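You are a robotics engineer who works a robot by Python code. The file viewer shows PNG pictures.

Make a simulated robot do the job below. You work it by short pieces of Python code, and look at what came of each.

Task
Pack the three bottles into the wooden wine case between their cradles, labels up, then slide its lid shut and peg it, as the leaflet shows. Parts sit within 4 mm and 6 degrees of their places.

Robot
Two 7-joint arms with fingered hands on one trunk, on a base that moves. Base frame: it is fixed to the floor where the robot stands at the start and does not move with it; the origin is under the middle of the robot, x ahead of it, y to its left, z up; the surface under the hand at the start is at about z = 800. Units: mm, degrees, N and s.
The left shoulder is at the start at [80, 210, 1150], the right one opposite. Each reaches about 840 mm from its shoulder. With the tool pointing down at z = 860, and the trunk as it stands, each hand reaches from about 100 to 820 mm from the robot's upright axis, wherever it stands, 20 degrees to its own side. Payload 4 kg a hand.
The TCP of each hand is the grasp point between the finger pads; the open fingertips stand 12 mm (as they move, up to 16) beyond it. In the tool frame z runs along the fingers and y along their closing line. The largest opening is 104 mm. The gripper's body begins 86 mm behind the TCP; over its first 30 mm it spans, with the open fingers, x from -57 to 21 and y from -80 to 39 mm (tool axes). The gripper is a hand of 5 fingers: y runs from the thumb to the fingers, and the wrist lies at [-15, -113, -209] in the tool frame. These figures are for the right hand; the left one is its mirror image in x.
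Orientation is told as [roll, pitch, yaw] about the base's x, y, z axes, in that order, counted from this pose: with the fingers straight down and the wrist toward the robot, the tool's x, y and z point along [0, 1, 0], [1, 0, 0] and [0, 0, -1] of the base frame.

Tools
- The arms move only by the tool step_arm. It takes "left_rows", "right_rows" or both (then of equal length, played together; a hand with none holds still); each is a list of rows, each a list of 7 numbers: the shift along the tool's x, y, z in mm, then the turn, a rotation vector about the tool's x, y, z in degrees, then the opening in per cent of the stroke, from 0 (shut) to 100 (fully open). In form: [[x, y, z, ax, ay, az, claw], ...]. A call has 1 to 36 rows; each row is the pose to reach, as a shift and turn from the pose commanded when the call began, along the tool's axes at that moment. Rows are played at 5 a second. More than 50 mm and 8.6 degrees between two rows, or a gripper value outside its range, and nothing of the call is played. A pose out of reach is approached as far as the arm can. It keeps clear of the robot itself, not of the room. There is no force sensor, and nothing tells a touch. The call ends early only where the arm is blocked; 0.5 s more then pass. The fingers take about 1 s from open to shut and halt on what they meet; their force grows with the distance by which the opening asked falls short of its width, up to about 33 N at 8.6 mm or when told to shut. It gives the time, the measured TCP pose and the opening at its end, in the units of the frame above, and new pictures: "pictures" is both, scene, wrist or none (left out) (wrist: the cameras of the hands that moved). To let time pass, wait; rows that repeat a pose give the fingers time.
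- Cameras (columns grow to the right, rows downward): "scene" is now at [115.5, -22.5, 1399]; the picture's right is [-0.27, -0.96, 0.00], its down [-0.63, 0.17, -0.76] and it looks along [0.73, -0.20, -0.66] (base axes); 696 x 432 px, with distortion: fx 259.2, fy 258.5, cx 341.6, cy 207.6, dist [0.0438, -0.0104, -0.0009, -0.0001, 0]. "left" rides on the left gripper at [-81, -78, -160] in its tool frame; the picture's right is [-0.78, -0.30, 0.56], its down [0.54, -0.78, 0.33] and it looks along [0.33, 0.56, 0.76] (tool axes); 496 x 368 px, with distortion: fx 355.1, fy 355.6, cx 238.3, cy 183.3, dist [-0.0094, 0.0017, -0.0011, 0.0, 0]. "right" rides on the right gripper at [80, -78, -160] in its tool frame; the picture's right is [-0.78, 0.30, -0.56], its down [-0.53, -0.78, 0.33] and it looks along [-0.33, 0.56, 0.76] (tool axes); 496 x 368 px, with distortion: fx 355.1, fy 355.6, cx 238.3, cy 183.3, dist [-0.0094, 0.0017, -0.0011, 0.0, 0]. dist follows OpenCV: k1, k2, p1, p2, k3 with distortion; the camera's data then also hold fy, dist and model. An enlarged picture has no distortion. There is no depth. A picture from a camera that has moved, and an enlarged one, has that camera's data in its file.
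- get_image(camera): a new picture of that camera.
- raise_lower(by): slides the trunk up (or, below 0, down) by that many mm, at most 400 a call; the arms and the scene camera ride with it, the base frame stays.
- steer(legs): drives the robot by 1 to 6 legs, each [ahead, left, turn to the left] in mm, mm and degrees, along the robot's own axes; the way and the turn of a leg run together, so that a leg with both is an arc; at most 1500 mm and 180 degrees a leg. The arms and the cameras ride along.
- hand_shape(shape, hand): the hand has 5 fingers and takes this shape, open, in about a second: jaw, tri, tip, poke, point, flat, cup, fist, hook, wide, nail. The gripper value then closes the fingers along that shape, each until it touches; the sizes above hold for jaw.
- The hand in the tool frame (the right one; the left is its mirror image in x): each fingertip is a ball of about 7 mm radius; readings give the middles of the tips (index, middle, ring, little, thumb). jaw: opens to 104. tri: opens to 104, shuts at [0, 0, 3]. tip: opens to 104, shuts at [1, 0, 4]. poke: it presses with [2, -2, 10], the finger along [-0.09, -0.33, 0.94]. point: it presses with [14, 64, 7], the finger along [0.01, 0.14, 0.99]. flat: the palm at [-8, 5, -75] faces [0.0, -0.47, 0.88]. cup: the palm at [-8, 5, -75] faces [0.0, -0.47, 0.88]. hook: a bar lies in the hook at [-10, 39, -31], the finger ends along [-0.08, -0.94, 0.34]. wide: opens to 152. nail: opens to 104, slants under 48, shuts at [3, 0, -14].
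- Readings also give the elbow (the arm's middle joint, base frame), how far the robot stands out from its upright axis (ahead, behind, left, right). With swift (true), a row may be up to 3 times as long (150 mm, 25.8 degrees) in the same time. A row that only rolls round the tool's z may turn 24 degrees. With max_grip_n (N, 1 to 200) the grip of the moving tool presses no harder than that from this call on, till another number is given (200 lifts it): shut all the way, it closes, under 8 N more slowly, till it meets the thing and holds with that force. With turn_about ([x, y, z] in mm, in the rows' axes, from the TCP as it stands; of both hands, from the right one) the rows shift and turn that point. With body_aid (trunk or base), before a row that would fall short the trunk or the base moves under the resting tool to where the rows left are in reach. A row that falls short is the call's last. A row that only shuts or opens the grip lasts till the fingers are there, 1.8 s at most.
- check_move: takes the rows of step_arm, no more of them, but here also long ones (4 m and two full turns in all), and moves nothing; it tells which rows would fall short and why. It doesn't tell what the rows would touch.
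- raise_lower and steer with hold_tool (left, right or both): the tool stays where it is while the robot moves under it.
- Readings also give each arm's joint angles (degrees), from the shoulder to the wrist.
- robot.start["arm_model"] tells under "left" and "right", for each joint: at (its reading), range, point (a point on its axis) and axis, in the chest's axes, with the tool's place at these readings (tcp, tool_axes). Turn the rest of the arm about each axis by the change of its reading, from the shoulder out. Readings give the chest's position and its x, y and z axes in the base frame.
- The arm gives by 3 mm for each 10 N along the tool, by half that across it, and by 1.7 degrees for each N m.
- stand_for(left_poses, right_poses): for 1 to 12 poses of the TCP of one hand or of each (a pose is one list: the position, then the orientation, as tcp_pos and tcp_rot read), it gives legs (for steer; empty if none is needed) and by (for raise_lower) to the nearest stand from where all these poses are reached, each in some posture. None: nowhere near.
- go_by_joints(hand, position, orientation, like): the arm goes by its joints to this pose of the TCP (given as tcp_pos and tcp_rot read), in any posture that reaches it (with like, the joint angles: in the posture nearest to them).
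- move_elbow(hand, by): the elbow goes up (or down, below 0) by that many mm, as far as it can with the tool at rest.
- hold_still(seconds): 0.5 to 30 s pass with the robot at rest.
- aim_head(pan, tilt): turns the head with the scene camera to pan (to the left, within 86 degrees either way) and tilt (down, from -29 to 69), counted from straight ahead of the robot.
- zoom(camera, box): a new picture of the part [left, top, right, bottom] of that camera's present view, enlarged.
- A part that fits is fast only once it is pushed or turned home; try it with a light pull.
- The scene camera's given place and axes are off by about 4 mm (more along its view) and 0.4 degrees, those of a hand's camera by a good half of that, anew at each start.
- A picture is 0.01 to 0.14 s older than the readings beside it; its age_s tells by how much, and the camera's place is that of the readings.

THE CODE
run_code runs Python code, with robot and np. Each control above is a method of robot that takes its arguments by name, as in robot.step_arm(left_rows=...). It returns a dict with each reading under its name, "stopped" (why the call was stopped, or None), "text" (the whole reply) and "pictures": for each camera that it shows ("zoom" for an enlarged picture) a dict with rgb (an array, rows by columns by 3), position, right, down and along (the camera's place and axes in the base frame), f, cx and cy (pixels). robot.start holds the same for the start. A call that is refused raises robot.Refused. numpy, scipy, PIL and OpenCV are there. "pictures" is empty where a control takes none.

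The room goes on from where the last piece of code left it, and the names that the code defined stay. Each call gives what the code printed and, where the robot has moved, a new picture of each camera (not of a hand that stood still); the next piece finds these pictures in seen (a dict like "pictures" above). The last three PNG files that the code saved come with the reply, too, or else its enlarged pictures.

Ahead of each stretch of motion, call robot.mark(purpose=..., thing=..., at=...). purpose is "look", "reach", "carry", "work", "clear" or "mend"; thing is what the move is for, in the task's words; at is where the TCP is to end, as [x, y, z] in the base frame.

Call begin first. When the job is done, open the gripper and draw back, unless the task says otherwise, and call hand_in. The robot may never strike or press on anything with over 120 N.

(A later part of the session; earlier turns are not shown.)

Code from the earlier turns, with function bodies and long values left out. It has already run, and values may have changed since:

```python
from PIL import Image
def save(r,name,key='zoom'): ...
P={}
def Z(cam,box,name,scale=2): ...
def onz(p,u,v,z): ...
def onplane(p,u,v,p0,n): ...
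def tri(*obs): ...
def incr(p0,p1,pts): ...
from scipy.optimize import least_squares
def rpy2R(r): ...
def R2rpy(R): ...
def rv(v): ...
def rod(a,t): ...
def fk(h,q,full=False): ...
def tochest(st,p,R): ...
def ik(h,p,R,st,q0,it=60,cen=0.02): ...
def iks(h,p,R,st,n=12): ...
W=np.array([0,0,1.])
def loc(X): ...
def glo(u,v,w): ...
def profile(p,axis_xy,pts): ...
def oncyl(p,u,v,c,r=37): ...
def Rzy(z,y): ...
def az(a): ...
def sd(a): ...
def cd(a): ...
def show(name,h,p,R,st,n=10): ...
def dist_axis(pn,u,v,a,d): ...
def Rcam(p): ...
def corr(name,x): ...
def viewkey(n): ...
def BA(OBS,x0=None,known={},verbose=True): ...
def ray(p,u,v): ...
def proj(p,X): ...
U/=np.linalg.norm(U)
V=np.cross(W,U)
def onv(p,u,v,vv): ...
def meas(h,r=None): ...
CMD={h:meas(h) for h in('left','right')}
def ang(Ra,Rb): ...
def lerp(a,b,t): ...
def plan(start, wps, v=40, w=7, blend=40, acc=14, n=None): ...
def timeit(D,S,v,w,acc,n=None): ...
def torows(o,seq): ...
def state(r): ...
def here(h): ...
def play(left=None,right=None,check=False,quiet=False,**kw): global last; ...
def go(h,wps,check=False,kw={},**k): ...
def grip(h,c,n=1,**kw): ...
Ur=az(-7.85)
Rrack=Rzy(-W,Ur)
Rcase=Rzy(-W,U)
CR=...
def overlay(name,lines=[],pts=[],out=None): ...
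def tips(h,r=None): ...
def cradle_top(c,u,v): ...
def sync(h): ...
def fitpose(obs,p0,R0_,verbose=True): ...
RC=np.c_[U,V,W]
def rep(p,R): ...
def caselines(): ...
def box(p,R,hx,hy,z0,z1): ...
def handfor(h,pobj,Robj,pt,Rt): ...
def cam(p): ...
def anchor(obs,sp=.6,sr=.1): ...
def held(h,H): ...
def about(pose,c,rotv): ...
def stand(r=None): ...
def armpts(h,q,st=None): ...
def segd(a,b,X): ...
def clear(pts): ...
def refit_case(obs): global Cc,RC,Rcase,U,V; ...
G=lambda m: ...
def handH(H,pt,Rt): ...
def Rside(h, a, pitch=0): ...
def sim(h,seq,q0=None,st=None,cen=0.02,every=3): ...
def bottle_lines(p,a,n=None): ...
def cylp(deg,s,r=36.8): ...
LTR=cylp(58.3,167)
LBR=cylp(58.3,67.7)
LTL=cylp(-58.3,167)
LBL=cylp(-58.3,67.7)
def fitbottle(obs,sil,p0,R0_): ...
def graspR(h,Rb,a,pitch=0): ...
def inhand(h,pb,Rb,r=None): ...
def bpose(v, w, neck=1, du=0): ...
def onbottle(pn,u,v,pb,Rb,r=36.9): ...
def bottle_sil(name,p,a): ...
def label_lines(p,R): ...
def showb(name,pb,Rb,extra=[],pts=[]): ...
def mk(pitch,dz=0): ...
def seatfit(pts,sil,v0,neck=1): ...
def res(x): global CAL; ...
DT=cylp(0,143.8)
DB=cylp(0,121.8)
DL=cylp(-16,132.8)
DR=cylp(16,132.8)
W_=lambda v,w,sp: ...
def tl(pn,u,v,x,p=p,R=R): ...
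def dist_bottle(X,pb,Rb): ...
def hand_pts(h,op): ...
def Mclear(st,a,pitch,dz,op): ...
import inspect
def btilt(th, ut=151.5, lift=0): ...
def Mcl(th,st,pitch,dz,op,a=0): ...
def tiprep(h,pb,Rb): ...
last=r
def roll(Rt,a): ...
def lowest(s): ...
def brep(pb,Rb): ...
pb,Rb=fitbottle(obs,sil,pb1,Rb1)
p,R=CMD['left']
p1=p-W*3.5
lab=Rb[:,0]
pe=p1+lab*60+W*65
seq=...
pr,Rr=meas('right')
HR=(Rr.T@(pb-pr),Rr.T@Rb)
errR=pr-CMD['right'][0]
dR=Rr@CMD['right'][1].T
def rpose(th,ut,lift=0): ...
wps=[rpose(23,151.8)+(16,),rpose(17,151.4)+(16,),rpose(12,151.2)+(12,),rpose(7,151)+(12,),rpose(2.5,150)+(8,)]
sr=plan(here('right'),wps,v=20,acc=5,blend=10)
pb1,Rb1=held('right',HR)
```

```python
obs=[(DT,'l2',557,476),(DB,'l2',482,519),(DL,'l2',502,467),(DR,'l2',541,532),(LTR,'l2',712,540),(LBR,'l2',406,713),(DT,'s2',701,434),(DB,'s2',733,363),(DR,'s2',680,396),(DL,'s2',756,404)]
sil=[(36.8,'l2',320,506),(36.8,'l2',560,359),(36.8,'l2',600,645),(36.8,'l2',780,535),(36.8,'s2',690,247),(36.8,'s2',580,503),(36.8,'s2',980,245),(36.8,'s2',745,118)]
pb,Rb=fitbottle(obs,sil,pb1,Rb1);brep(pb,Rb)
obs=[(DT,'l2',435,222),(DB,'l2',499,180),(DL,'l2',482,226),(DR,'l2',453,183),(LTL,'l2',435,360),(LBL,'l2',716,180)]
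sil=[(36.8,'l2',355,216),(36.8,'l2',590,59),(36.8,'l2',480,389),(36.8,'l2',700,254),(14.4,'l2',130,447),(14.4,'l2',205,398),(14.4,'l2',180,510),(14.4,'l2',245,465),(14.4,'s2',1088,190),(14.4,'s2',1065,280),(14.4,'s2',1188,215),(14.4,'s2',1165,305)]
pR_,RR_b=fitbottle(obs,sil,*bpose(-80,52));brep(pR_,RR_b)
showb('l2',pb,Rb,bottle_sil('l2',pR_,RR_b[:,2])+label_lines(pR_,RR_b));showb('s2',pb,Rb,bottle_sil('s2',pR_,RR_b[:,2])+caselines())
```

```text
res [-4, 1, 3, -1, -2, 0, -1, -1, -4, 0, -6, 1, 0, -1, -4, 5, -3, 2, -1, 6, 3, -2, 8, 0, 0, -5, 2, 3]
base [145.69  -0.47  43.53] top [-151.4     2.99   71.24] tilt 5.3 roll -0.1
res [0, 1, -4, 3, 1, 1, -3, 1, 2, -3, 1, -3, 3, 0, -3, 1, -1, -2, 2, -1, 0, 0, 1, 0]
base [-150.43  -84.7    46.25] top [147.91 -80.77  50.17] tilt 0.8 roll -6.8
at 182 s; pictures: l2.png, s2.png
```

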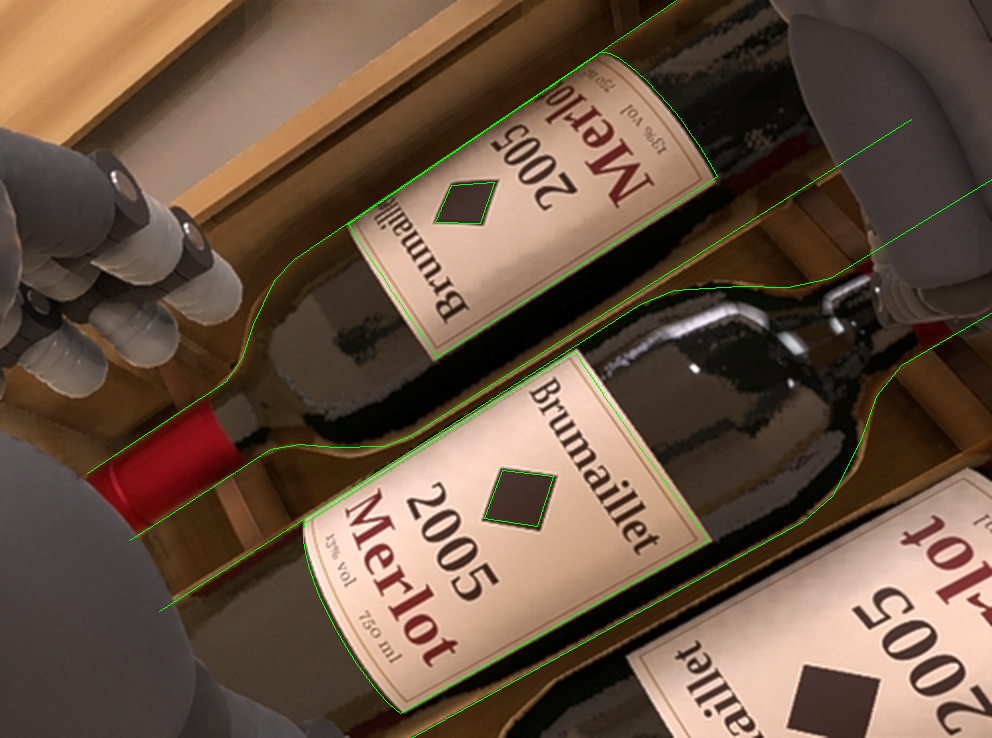

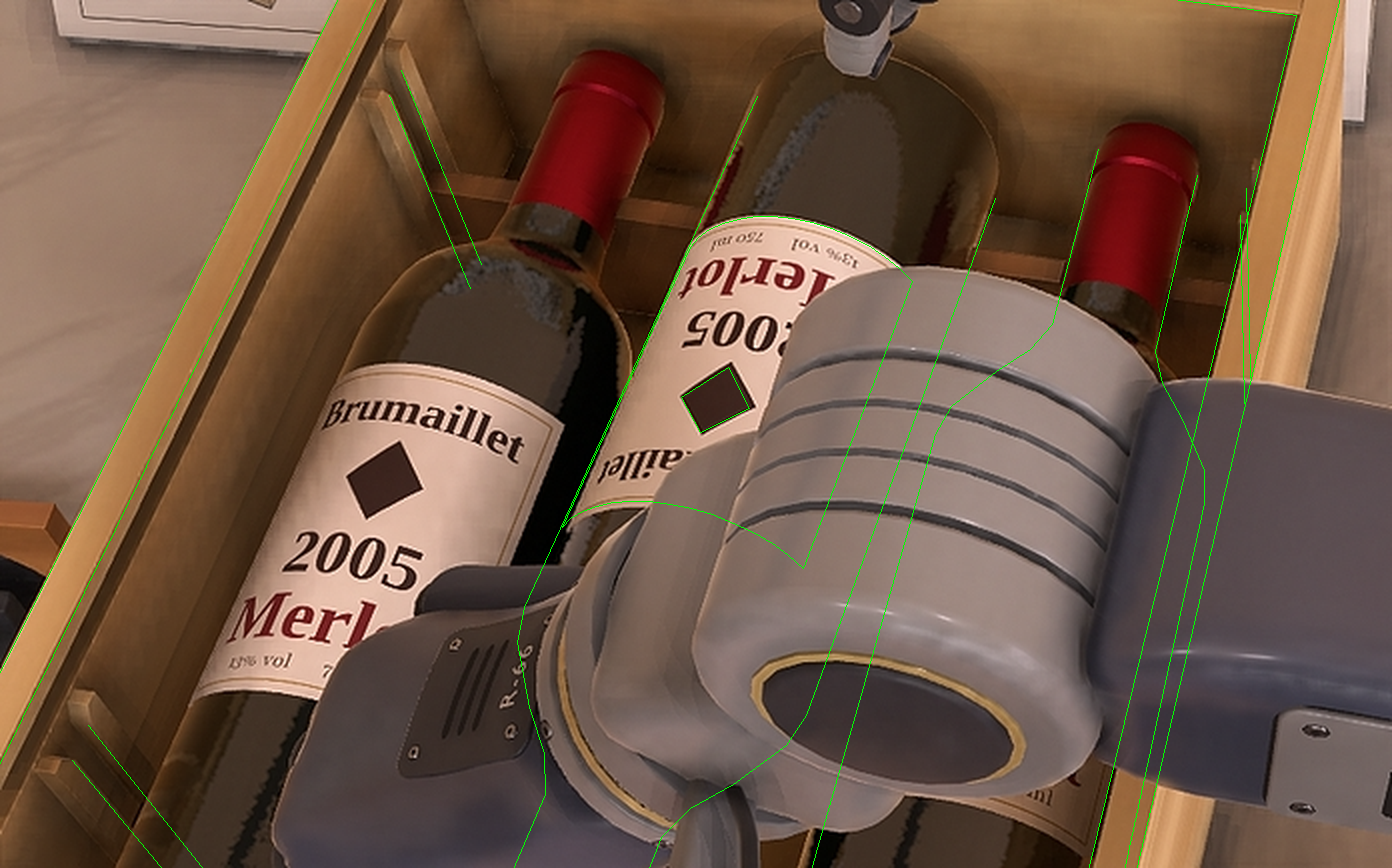

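```python
p,R,_=rpose(0,150.9,-2.5);p=p-V*1.5
robot.mark(purpose='carry',thing='third bottle',at=p.tolist())
play(right=plan(here('right'),[(p,R,0)],v=6,acc=3));print(last['right_fingertips'])
pb1,Rb1=held('right',HR);brep(pb1,Rb1)
Z('left',[250,80,420,330],'l2');Z('scene',[235,150,335,235],'s2');Z('right',[100,150,360,360],'r1');
```

```text
!! ["right joints allow a turn about the tool's z of: [180.0, -120.0]"]
left p [ 759.9 -188.9 1010.7] loc [ 54.     3.14 210.2 ] rpy [-8.1, 6.6, -108.0] w 85.4 | err [ 1.06  1.46 -0.16] [-0.18, 0.11, -0.28] 
   q [42.4, 79.1, -67.4, 68.0, 102.7, -102.5, -63.7] elb [597.0, 50.5, 1139.3]
right p [ 584.  -153.2  851.7] loc [-125.43   -1.34   51.2 ] rpy [-5.2, -0.5, 77.1] w 23.0 | err [ 2.34 -0.06 -1.79] [0.29, -0.27, -0.09] 
   q [-7.6, 55.9, -83.5, 86.0, 49.5, -55.6, 1.1] elb [508.2, -559.2, 1034.1]
t 182.9 stopped None chest [232.3, -298.1, 1204.3]
[[8.1, 19.1, 4.1], [-7.1, 19.4, 3.0], [-24.8, -4.7, -64.5], [-37.7, -4.9, -70.7], [1.0, -18.9, 1.9]]
base [151.18   1.22  51.86] top [-147.21   -0.17   50.1 ] tilt -0.3 roll -0.2
at 183 s; pictures: scene, right, l2.png, s2.png, r1.png
```

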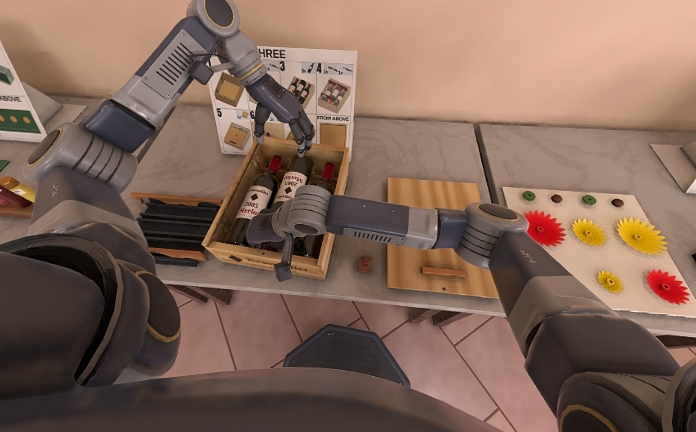

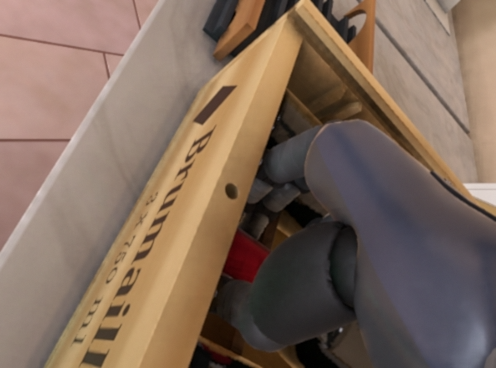

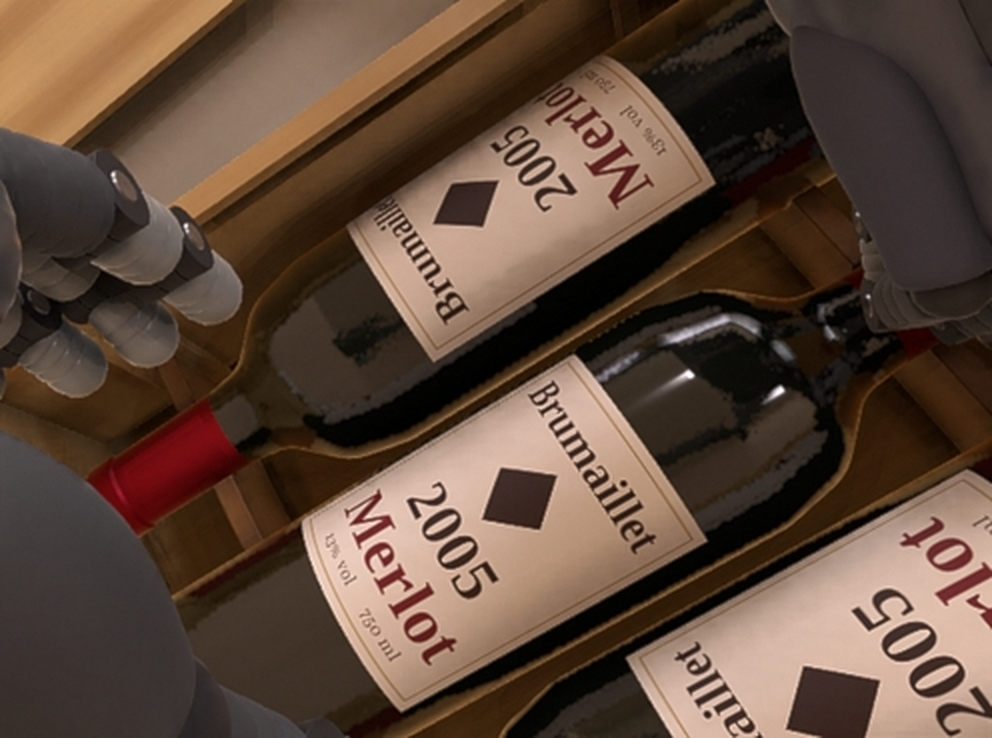

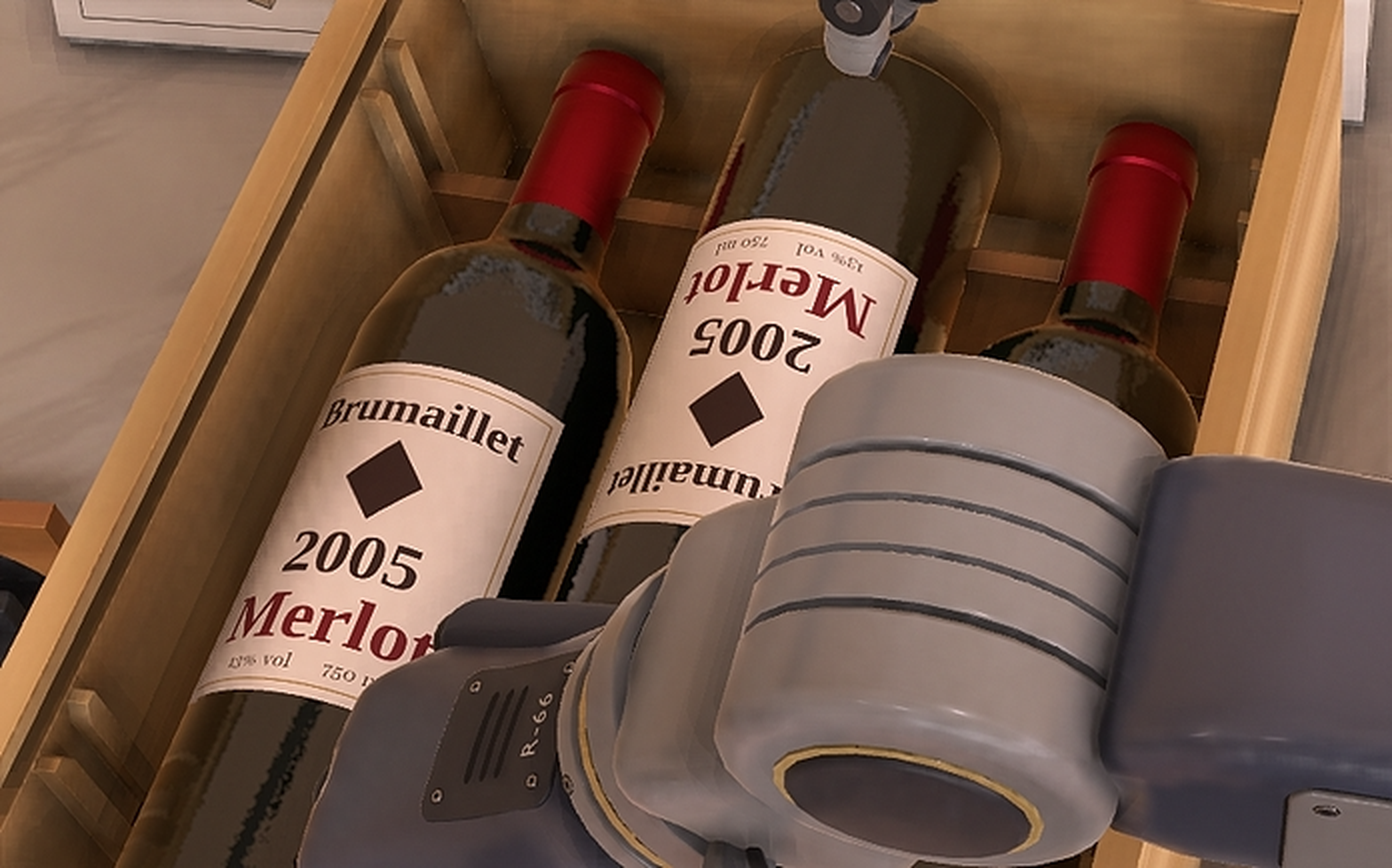

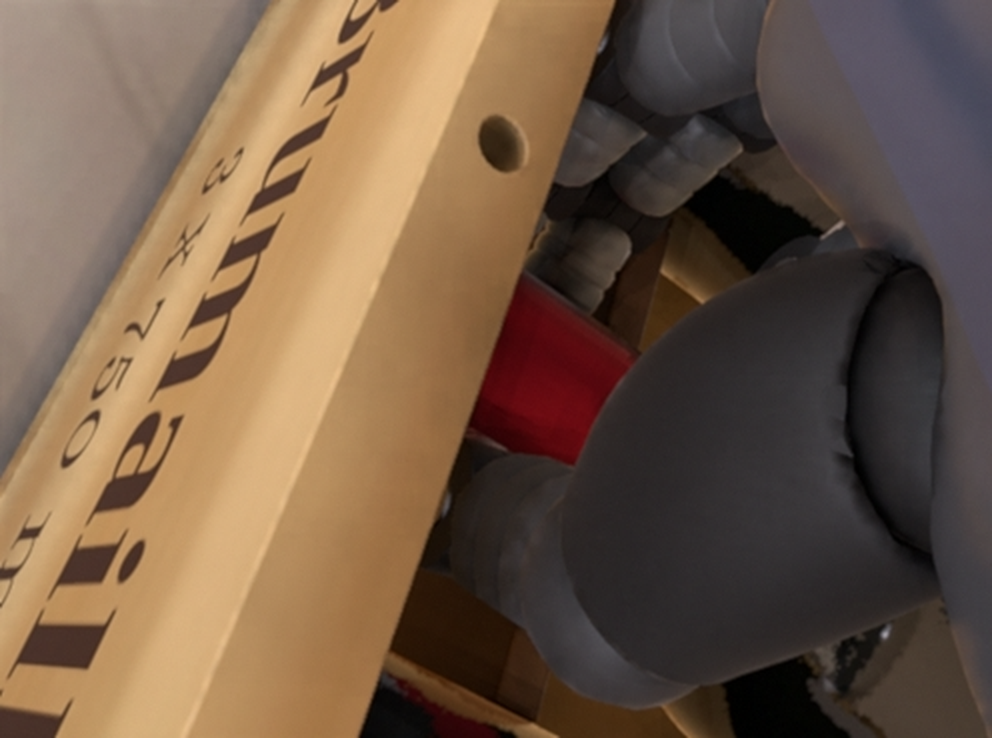

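```python
def hfit(obs,sil,v0,neck):
    def res(x):
        pb,Rb=bpose(v0+x[1],52+x[2],neck,x[0]);Rb=Rb@rv([0,0,x[3]])
        r=[proj(pn,pb+Rb@np.array(m,float))-[u,v] for m,pn,u,v in obs]
        for rad,pn,u,v in sil:
            o,d=ray(pn,u,v);n=np.cross(d,Rb[:,2]);n/=np.linalg.norm(n);r.append([(abs((o-pb)@n)-rad)*4])
        return np.concatenate(r+[[x[2]*.3]])
    s=least_squares(res,np.zeros(4),loss='soft_l1',f_scale=2);x=s.x
    pb,Rb=bpose(v0+x[1],52+x[2],neck,x[0]);Rb=Rb@rv([0,0,x[3]])
    print('du,dv,dw',np.round(x[:3],1),'roll(+V)',round(np.degrees(np.arcsin(Rb[:,0]@V)),1),np.round(s.fun).astype(int).tolist());return pb,Rb
obs=[(DT,'l2',556,476),(DB,'l2',482,518),(DL,'l2',501,467),(DR,'l2',540,530),(LTR,'l2',707,540),(LBR,'l2',404,712),(DT,'s2',711,447),(DB,'s2',740,372),(DR,'s2',688,406),(DL,'s2',764,415),(LBL,'s2',917,279)]
sil=[(36.8,'l2',320,504),(36.8,'l2',560,360),(36.8,'s2',690,252),(36.8,'s2',590,510),(36.8,'s2',976,255),(36.8,'s2',745,118)]
pb,Rb=hfit(obs,sil,0,-1)
obs=[(DT,'s2',400,440),(DB,'s2',365,520),(DL,'s2',345,479),(DR,'s2',425,484),(LTR,'s2',564,423),(LTL,'l2',626,657),(DL,'l2',803,666),(DB,'l2',881,678),(DT,'l2',786,732)]
sil=[(36.8,'s2',330,392),(36.8,'s2',195,693),(36.8,'l2',650,641),(36.8,'l2',950,478),(14.4,'s2',548,118),(14.4,'s2',512,200),(14.4,'s2',648,145),(14.4,'s2',616,222)]
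pL_,RL_b=hfit(obs,sil,80,1)
showb('s2',pb,Rb,bottle_sil('s2',pL_,RL_b[:,2])+label_lines(pL_,RL_b)+[[pb+Rb@cylp(a,0) for a in range(0,361,10)],[pL_+RL_b@cylp(a,298.4,14.6) for a in range(0,361,10)]])
```

```text
du,dv,dw [ 0.5 -1.2 -1.1] roll(+V) 1.0 [-3, 0, 3, -1, -1, 0, 0, -1, -7, 0, -10, 1, 0, 0, -4, 5, -1, 4, 0, 6, 1, -7, 1, -4, 0, 2, 4, -4, 0]
du,dv,dw [-1.7 -2.  -0.4] roll(+V) -1.8 [-1, 2, 3, -6, 1, -4, -1, 4, -1, 5, 154, 237, 52, 77, -12, 1, -3, -8, 1, -1, -17, -19, -1, -1, 0, -1, 0]
at 183 s; pictures: s2.png
```

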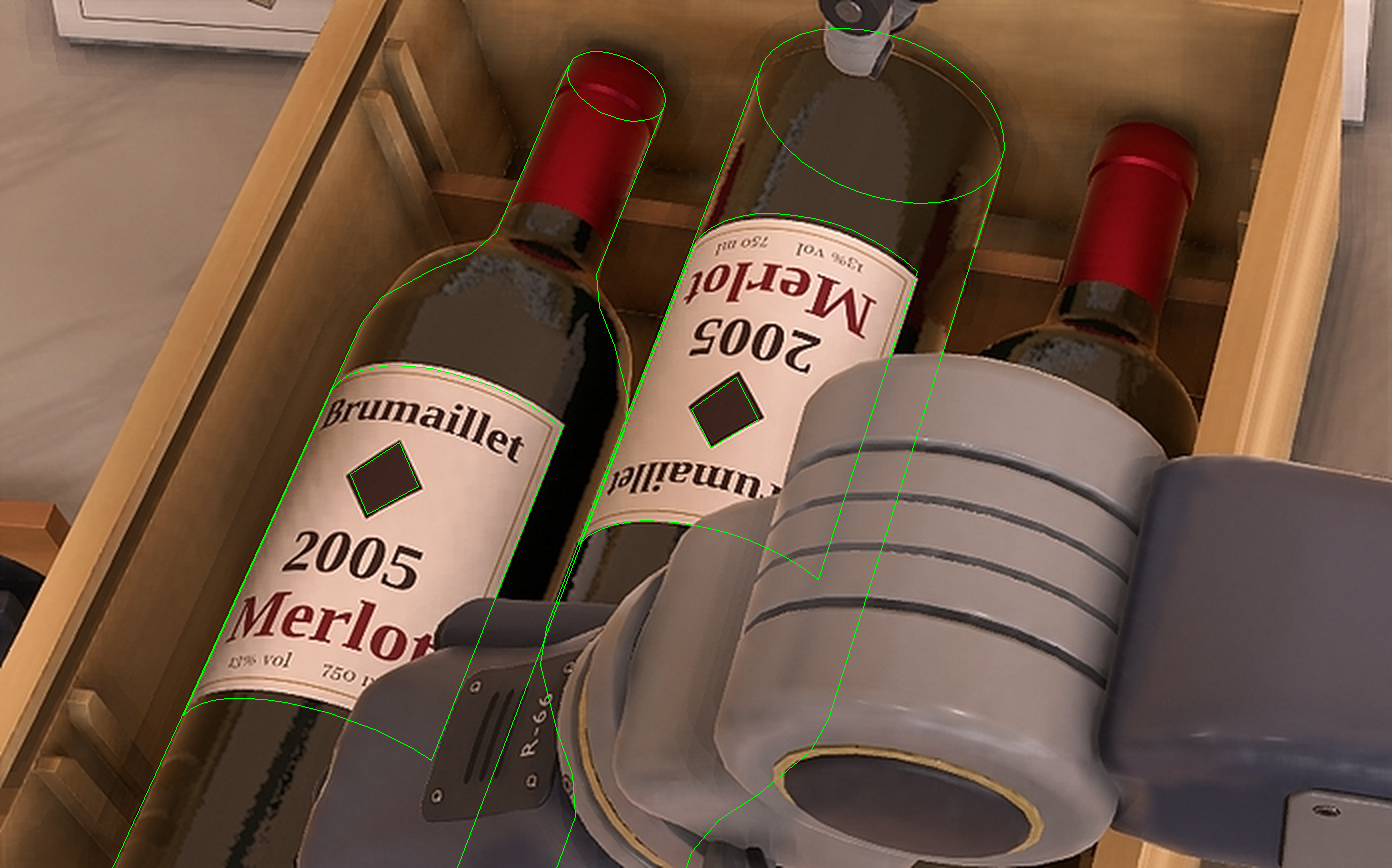

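```python
p,R=CMD['right'];p1=p-W*2.2
robot.mark(purpose='clear',thing='third bottle',at=(p1+W*80).tolist())
play(right=[(p1,R,0),(p1,R,0)],quiet=True);print(meas('right')[0]-CMD['right'][0])
Rd=Rzy(-W,V);errR=np.array([2.,0,-1.5])
hov=glo(-55,-82.5,114)-errR
seq=[(p1,R,22),(p1,R,31),(p1,R,37),(p1,R,37)]+plan((p1,R,37),[(p1+W*40+U*3,R,37,16),(p1+W*78+U*12,R,25,25),(hov+W*14,Rd,0,25),(hov,Rd,0,12)],v=25,acc=10,blend=22)
play(right=seq[:8],quiet=True)
robot.mark(purpose='mend',thing='right-hand bottle in the case',at=hov.tolist())
play(right=seq[8:]);print(last['right_fingertips'])
Z('left',[250,80,420,330],'l2');Z('scene',[220,140,350,280],'s2');Z('right',[100,130,380,368],'r1');
```

```text
!! ["right joints allow a turn about the tool's z of: [180.0, -120.0]"]
[ 2.94 -0.06  0.81]
!! ["right joints allow a turn about the tool's z of: [100.0, -130.0]"]
!! ["right joints allow a turn about the tool's z of: [190.0, -80.0]"]
left p [ 760.2 -188.7 1010.6] loc [ 54.25   3.41 210.1 ] rpy [-8.1, 6.6, -108.0] w 85.4 | err [ 1.36  1.66 -0.26] [-0.18, 0.11, -0.28] 
   q [42.5, 79.1, -67.3, 68.1, 102.7, -102.5, -63.7] elb [597.0, 50.5, 1139.3]
right p [ 635.3 -246.8  913.1] loc [-54.52 -81.12 112.6 ] rpy [0.0, -0.1, 76.9] w 0.0 | err [ 2.78  1.24 -2.9 ] [0.1, -0.02, -0.2] 
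   q [7.9, 61.4, -76.5, 88.9, 70.0, -65.4, -15.7] elb [502.2, -629.5, 1054.5]
t 188.3 stopped None chest [233.1, -298.1, 1204.2]
[[9.0, 3.5, 4.4], [-8.3, 3.5, 3.7], [-25.3, -6.9, -55.4], [-36.3, -8.2, -61.8], [0.0, -5.5, 3.5]]
at 188 s; pictures: scene, right, l2.png, s2.png, r1.png
```

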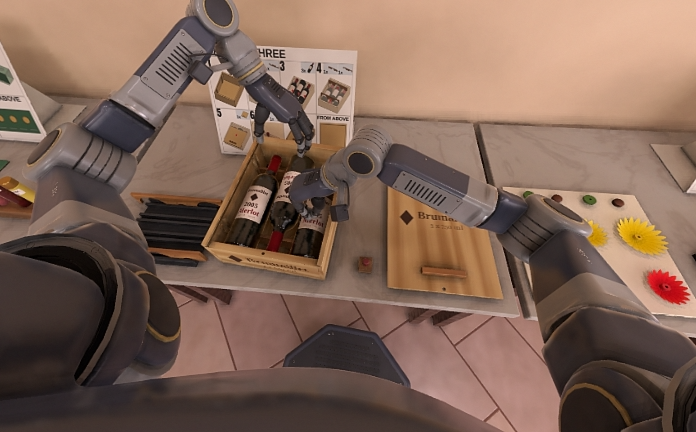

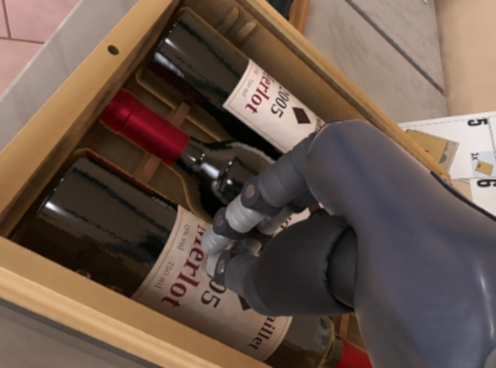

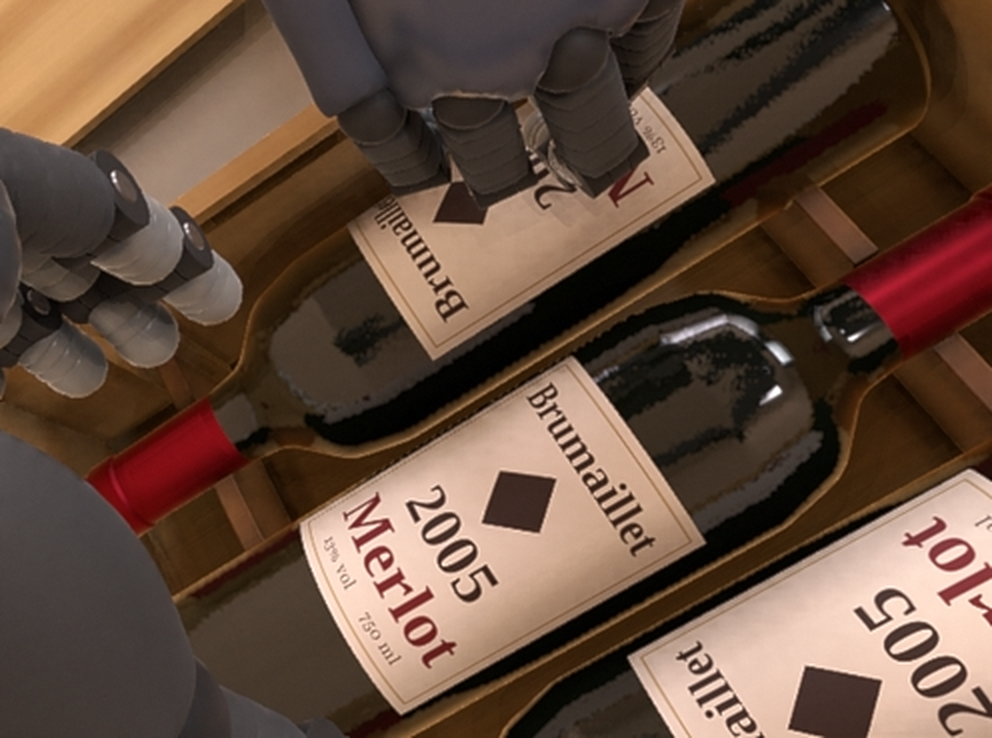

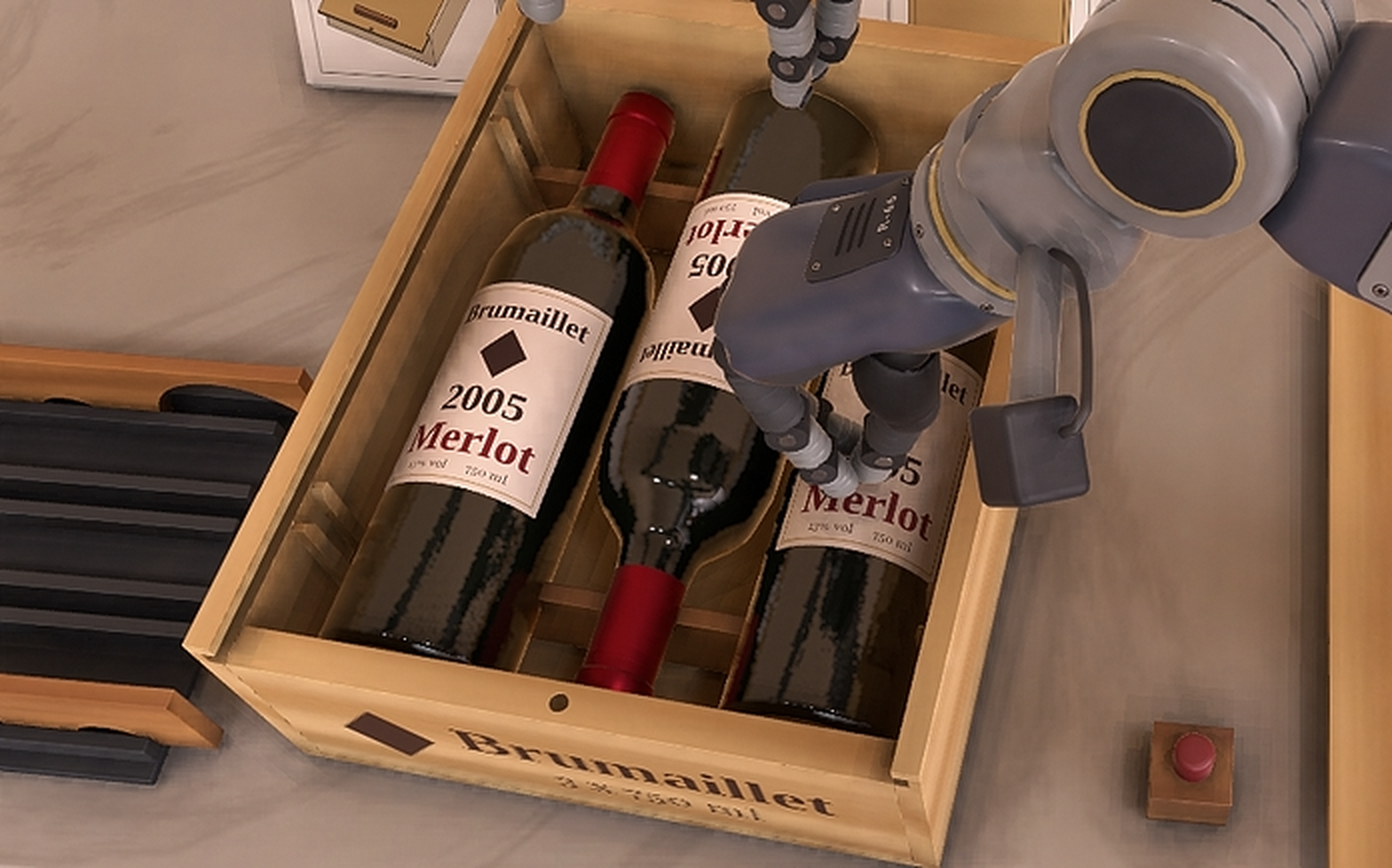

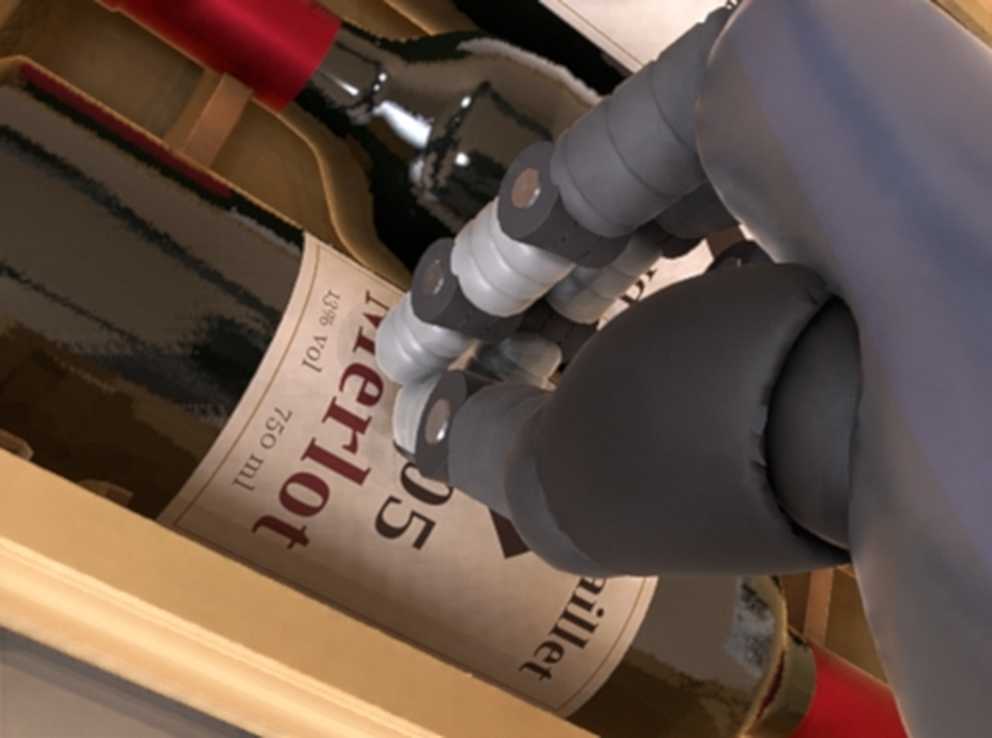

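```python
import cv2
def rect(pn,v0,neck,s0=60,s1=185,k=6,half=45):
    pb,Rb=bpose(v0,51,neck);o=cam(pn)['position'];a=Rb[:,2];d=o-pb;d=d-a*(d@a);D=np.linalg.norm(d);d/=D;n=np.cross(d,U);n*=np.sign(n@V)
    ss=np.arange(s1,s0,-1/k);dd=np.arange(half,-half,-1/k)   # +V to the left
    al=np.arcsin(dd/D);dep=np.sqrt(np.maximum(36.8**2-dd**2,0))
    t=D*np.cos(al)-dep
    X=(pb+d*D)[None,None]+ss[:,None,None]*a+(t[:,None]*(-np.cos(al)[:,None]*d+np.sin(al)[:,None]*n))[None]
    uv=proj(pn,X.reshape(-1,3)).reshape(len(ss),len(dd),2);sc=P[pn]['s']
    im=cv2.remap(P[pn]['rgb'],((uv[...,0]+.5)/sc-.5).astype('f'),((uv[...,1]+.5)/sc-.5).astype('f'),cv2.INTER_CUBIC)
    return im,np.degrees(np.arctan2(d@V,d@W)),D
def rects(L,name='rect'):
    ims=[];out=[]
    for pn,v0,neck in L:
        im,va,D=rect(pn,v0,neck);im=(255*(im/255.)**.6).astype('uint8');ims.append(im);out.append((va,D));print(pn,v0,'view',round(va,1),'D',round(D))
    Image.fromarray(np.hstack(ims)).save(name+'.png');return out
rects([('l2',-80,1),('l2',0,-1)],'rect1');rects([('s2',80,1),('s2',0,-1)],'rect2')
```

```text
l2 -80 view 23.0 D 367
l2 0 view 10.6 D 343
s2 80 view -26.5 D 651
s2 0 view -19.9 D 619
at 188 s; pictures: rect1.png, rect2.png
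```

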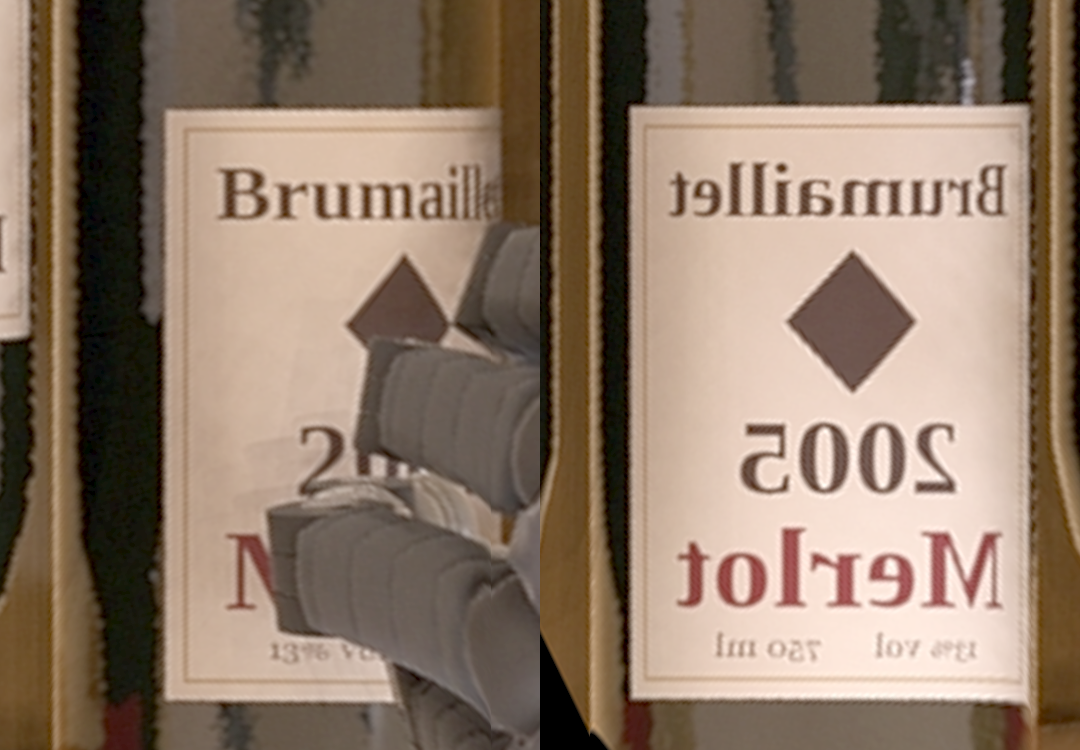

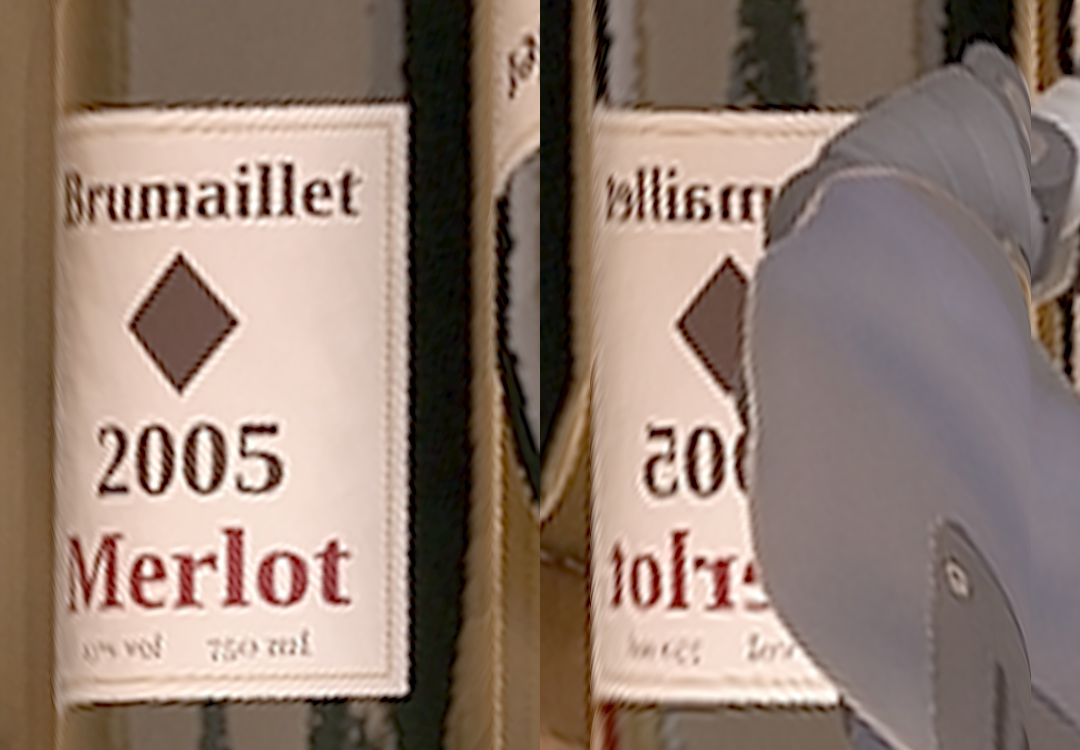

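```python
errR=meas('right')[0]-CMD['right'][0]
pa=glo(-55,-83,92.5)-errR;pb_=pa+V*8
robot.mark(purpose='mend',thing='right-hand bottle in the case',at=pb_.tolist())
seq=plan(here('right'),[(pa+W*8,Rd,0,8),(pa,Rd,0,4)],v=8,acc=4,blend=3)+[(pa+V*d,Rd,0) for d in(1,3,5,7,8)]
play(right=seq);print(last['right_fingertips'])
Z('left',[250,80,420,330],'l2');rects([('l2',-80,1),('l2',0,-1)],'rect1')
```

```text
!! ["right joints allow a turn about the tool's z of: [110.0, -70.0]"]
left p [ 760.  -189.  1010.8] loc [ 54.12   3.07 210.3 ] rpy [-8.1, 6.6, -108.0] w 85.4 | err [ 1.16  1.36 -0.06] [-0.18, 0.11, -0.28] 
   q [42.5, 79.1, -67.3, 68.1, 102.7, -102.5, -63.7] elb [597.0, 50.5, 1139.3]
right p [ 637.1 -243.8  897.2] loc [-53.44 -77.79  96.7 ] rpy [-0.1, -0.2, 76.9] w 0.0 | err [ 3.68 -1.83  1.3 ] [0.17, -0.14, -0.2] 
   q [7.1, 59.5, -77.3, 87.1, 68.5, -63.6, -16.9] elb [496.1, -624.6, 1047.9]
t 190.7 stopped None chest [232.6, -298.4, 1204.2]
[[7.3, 3.0, 3.8], [-9.9, 1.5, 2.0], [-25.0, -4.8, -64.0], [-37.0, -6.1, -68.7], [0.4, 0.6, 0.3]]
l2 -80 view 22.9 D 367
l2 0 view 10.6 D 343
at 191 s; pictures: scene, right, l2.png, rect1.png
```

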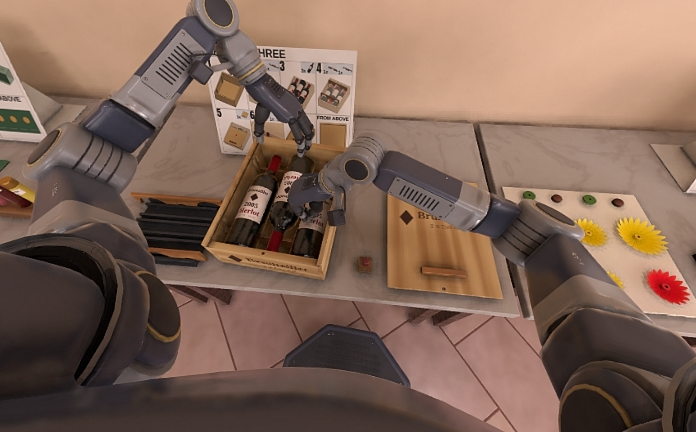

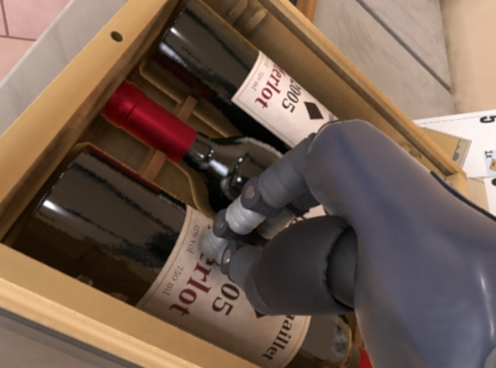

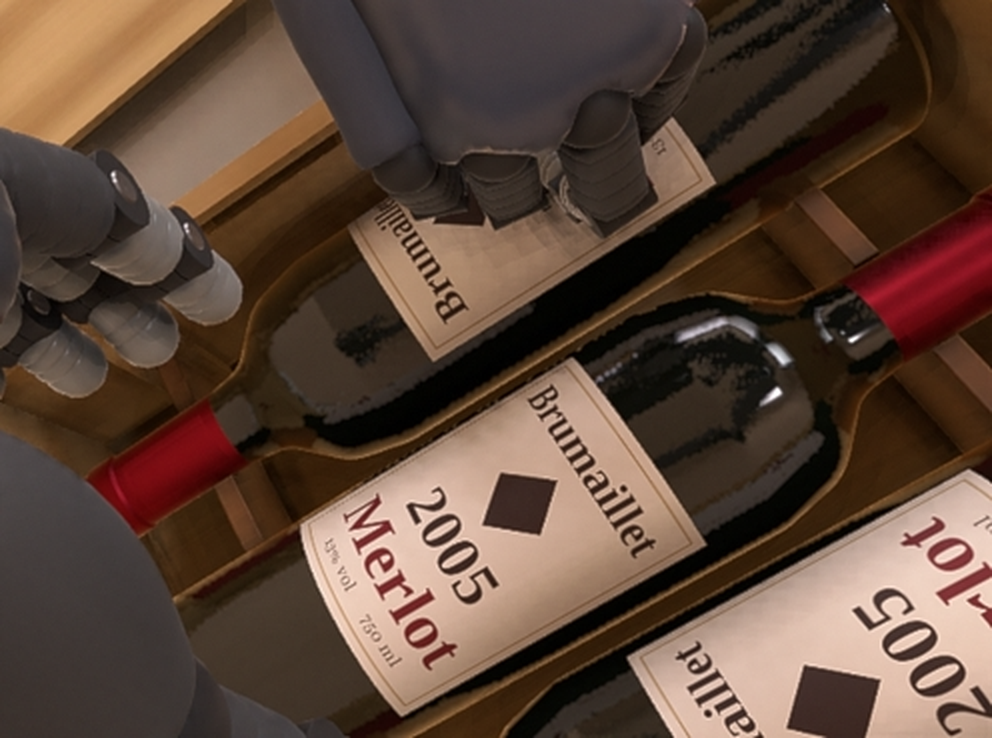

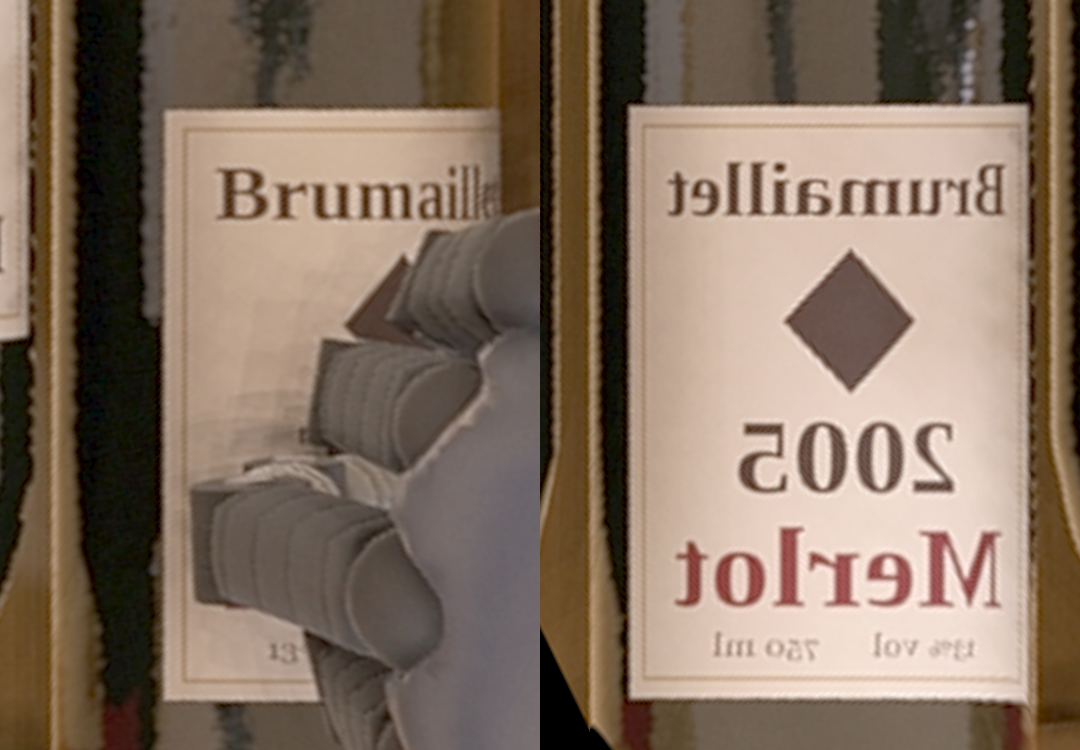

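```python
print(CR,Ur,R2rpy(Rrack));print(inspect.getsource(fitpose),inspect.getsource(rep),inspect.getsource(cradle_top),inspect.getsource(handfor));print(RC,R2rpy(Rcase))
preA=np.array(CR['A'])+W*55
sl=plan(here('left'),[(glo(-40,150,215),lerp(here('left'),(preA,Rrack,27),.55)[1],50),(preA,Rrack,27)],v=40,w=7.5,blend=90)
print(len(sl));sim('left',sl)
p,R=CMD['right']
sr=[(p-V*2+W*3,R,0),(p-V*3+W*9,R,0)]+plan((p-V*3+W*9,R,0),[(glo(-45,-80,130)-errR,Rd,0)],v=14,acc=6)
play(left=sl,right=sr,check=True);
```

```text
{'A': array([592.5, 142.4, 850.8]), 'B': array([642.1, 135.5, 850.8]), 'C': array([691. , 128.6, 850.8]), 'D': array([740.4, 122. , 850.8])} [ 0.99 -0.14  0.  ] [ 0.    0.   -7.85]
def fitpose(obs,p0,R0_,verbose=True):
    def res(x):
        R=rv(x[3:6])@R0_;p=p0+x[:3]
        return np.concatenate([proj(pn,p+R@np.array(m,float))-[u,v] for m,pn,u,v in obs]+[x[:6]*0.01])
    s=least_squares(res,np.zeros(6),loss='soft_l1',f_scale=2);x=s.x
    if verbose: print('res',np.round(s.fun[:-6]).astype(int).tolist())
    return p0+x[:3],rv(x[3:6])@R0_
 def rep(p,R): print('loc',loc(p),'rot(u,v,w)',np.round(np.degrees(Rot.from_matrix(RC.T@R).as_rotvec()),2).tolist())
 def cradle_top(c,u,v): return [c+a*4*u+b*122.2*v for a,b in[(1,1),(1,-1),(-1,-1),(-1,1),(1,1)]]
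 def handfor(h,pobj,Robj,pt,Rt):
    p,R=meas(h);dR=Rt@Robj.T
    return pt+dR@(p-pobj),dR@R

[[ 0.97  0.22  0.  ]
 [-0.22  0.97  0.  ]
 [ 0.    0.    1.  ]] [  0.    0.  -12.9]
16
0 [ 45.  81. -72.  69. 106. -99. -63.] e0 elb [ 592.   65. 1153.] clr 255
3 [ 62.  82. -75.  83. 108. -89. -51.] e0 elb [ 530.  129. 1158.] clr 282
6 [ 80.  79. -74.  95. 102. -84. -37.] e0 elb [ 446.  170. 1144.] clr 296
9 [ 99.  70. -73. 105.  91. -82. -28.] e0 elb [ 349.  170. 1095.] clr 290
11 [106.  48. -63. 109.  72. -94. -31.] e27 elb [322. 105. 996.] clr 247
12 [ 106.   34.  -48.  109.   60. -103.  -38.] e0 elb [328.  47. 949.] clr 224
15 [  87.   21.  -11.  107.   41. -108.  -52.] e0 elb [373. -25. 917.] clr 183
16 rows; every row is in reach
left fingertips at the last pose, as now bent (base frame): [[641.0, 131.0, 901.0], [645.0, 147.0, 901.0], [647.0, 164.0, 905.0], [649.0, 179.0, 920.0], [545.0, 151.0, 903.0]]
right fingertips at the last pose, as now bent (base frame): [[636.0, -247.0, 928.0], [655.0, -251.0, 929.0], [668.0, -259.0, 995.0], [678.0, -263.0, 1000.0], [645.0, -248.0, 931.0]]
at 193 s; pictures: scene
```

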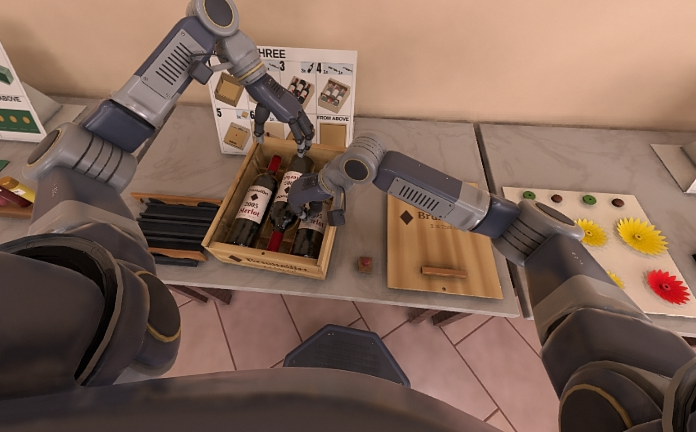

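```python
Z('scene',[345,230,515,315],'s_lid2');Z('scene',[200,45,365,160],'s_leaf');
```

```text
at 196 s; pictures: s_lid2.png, s_leaf.png
```

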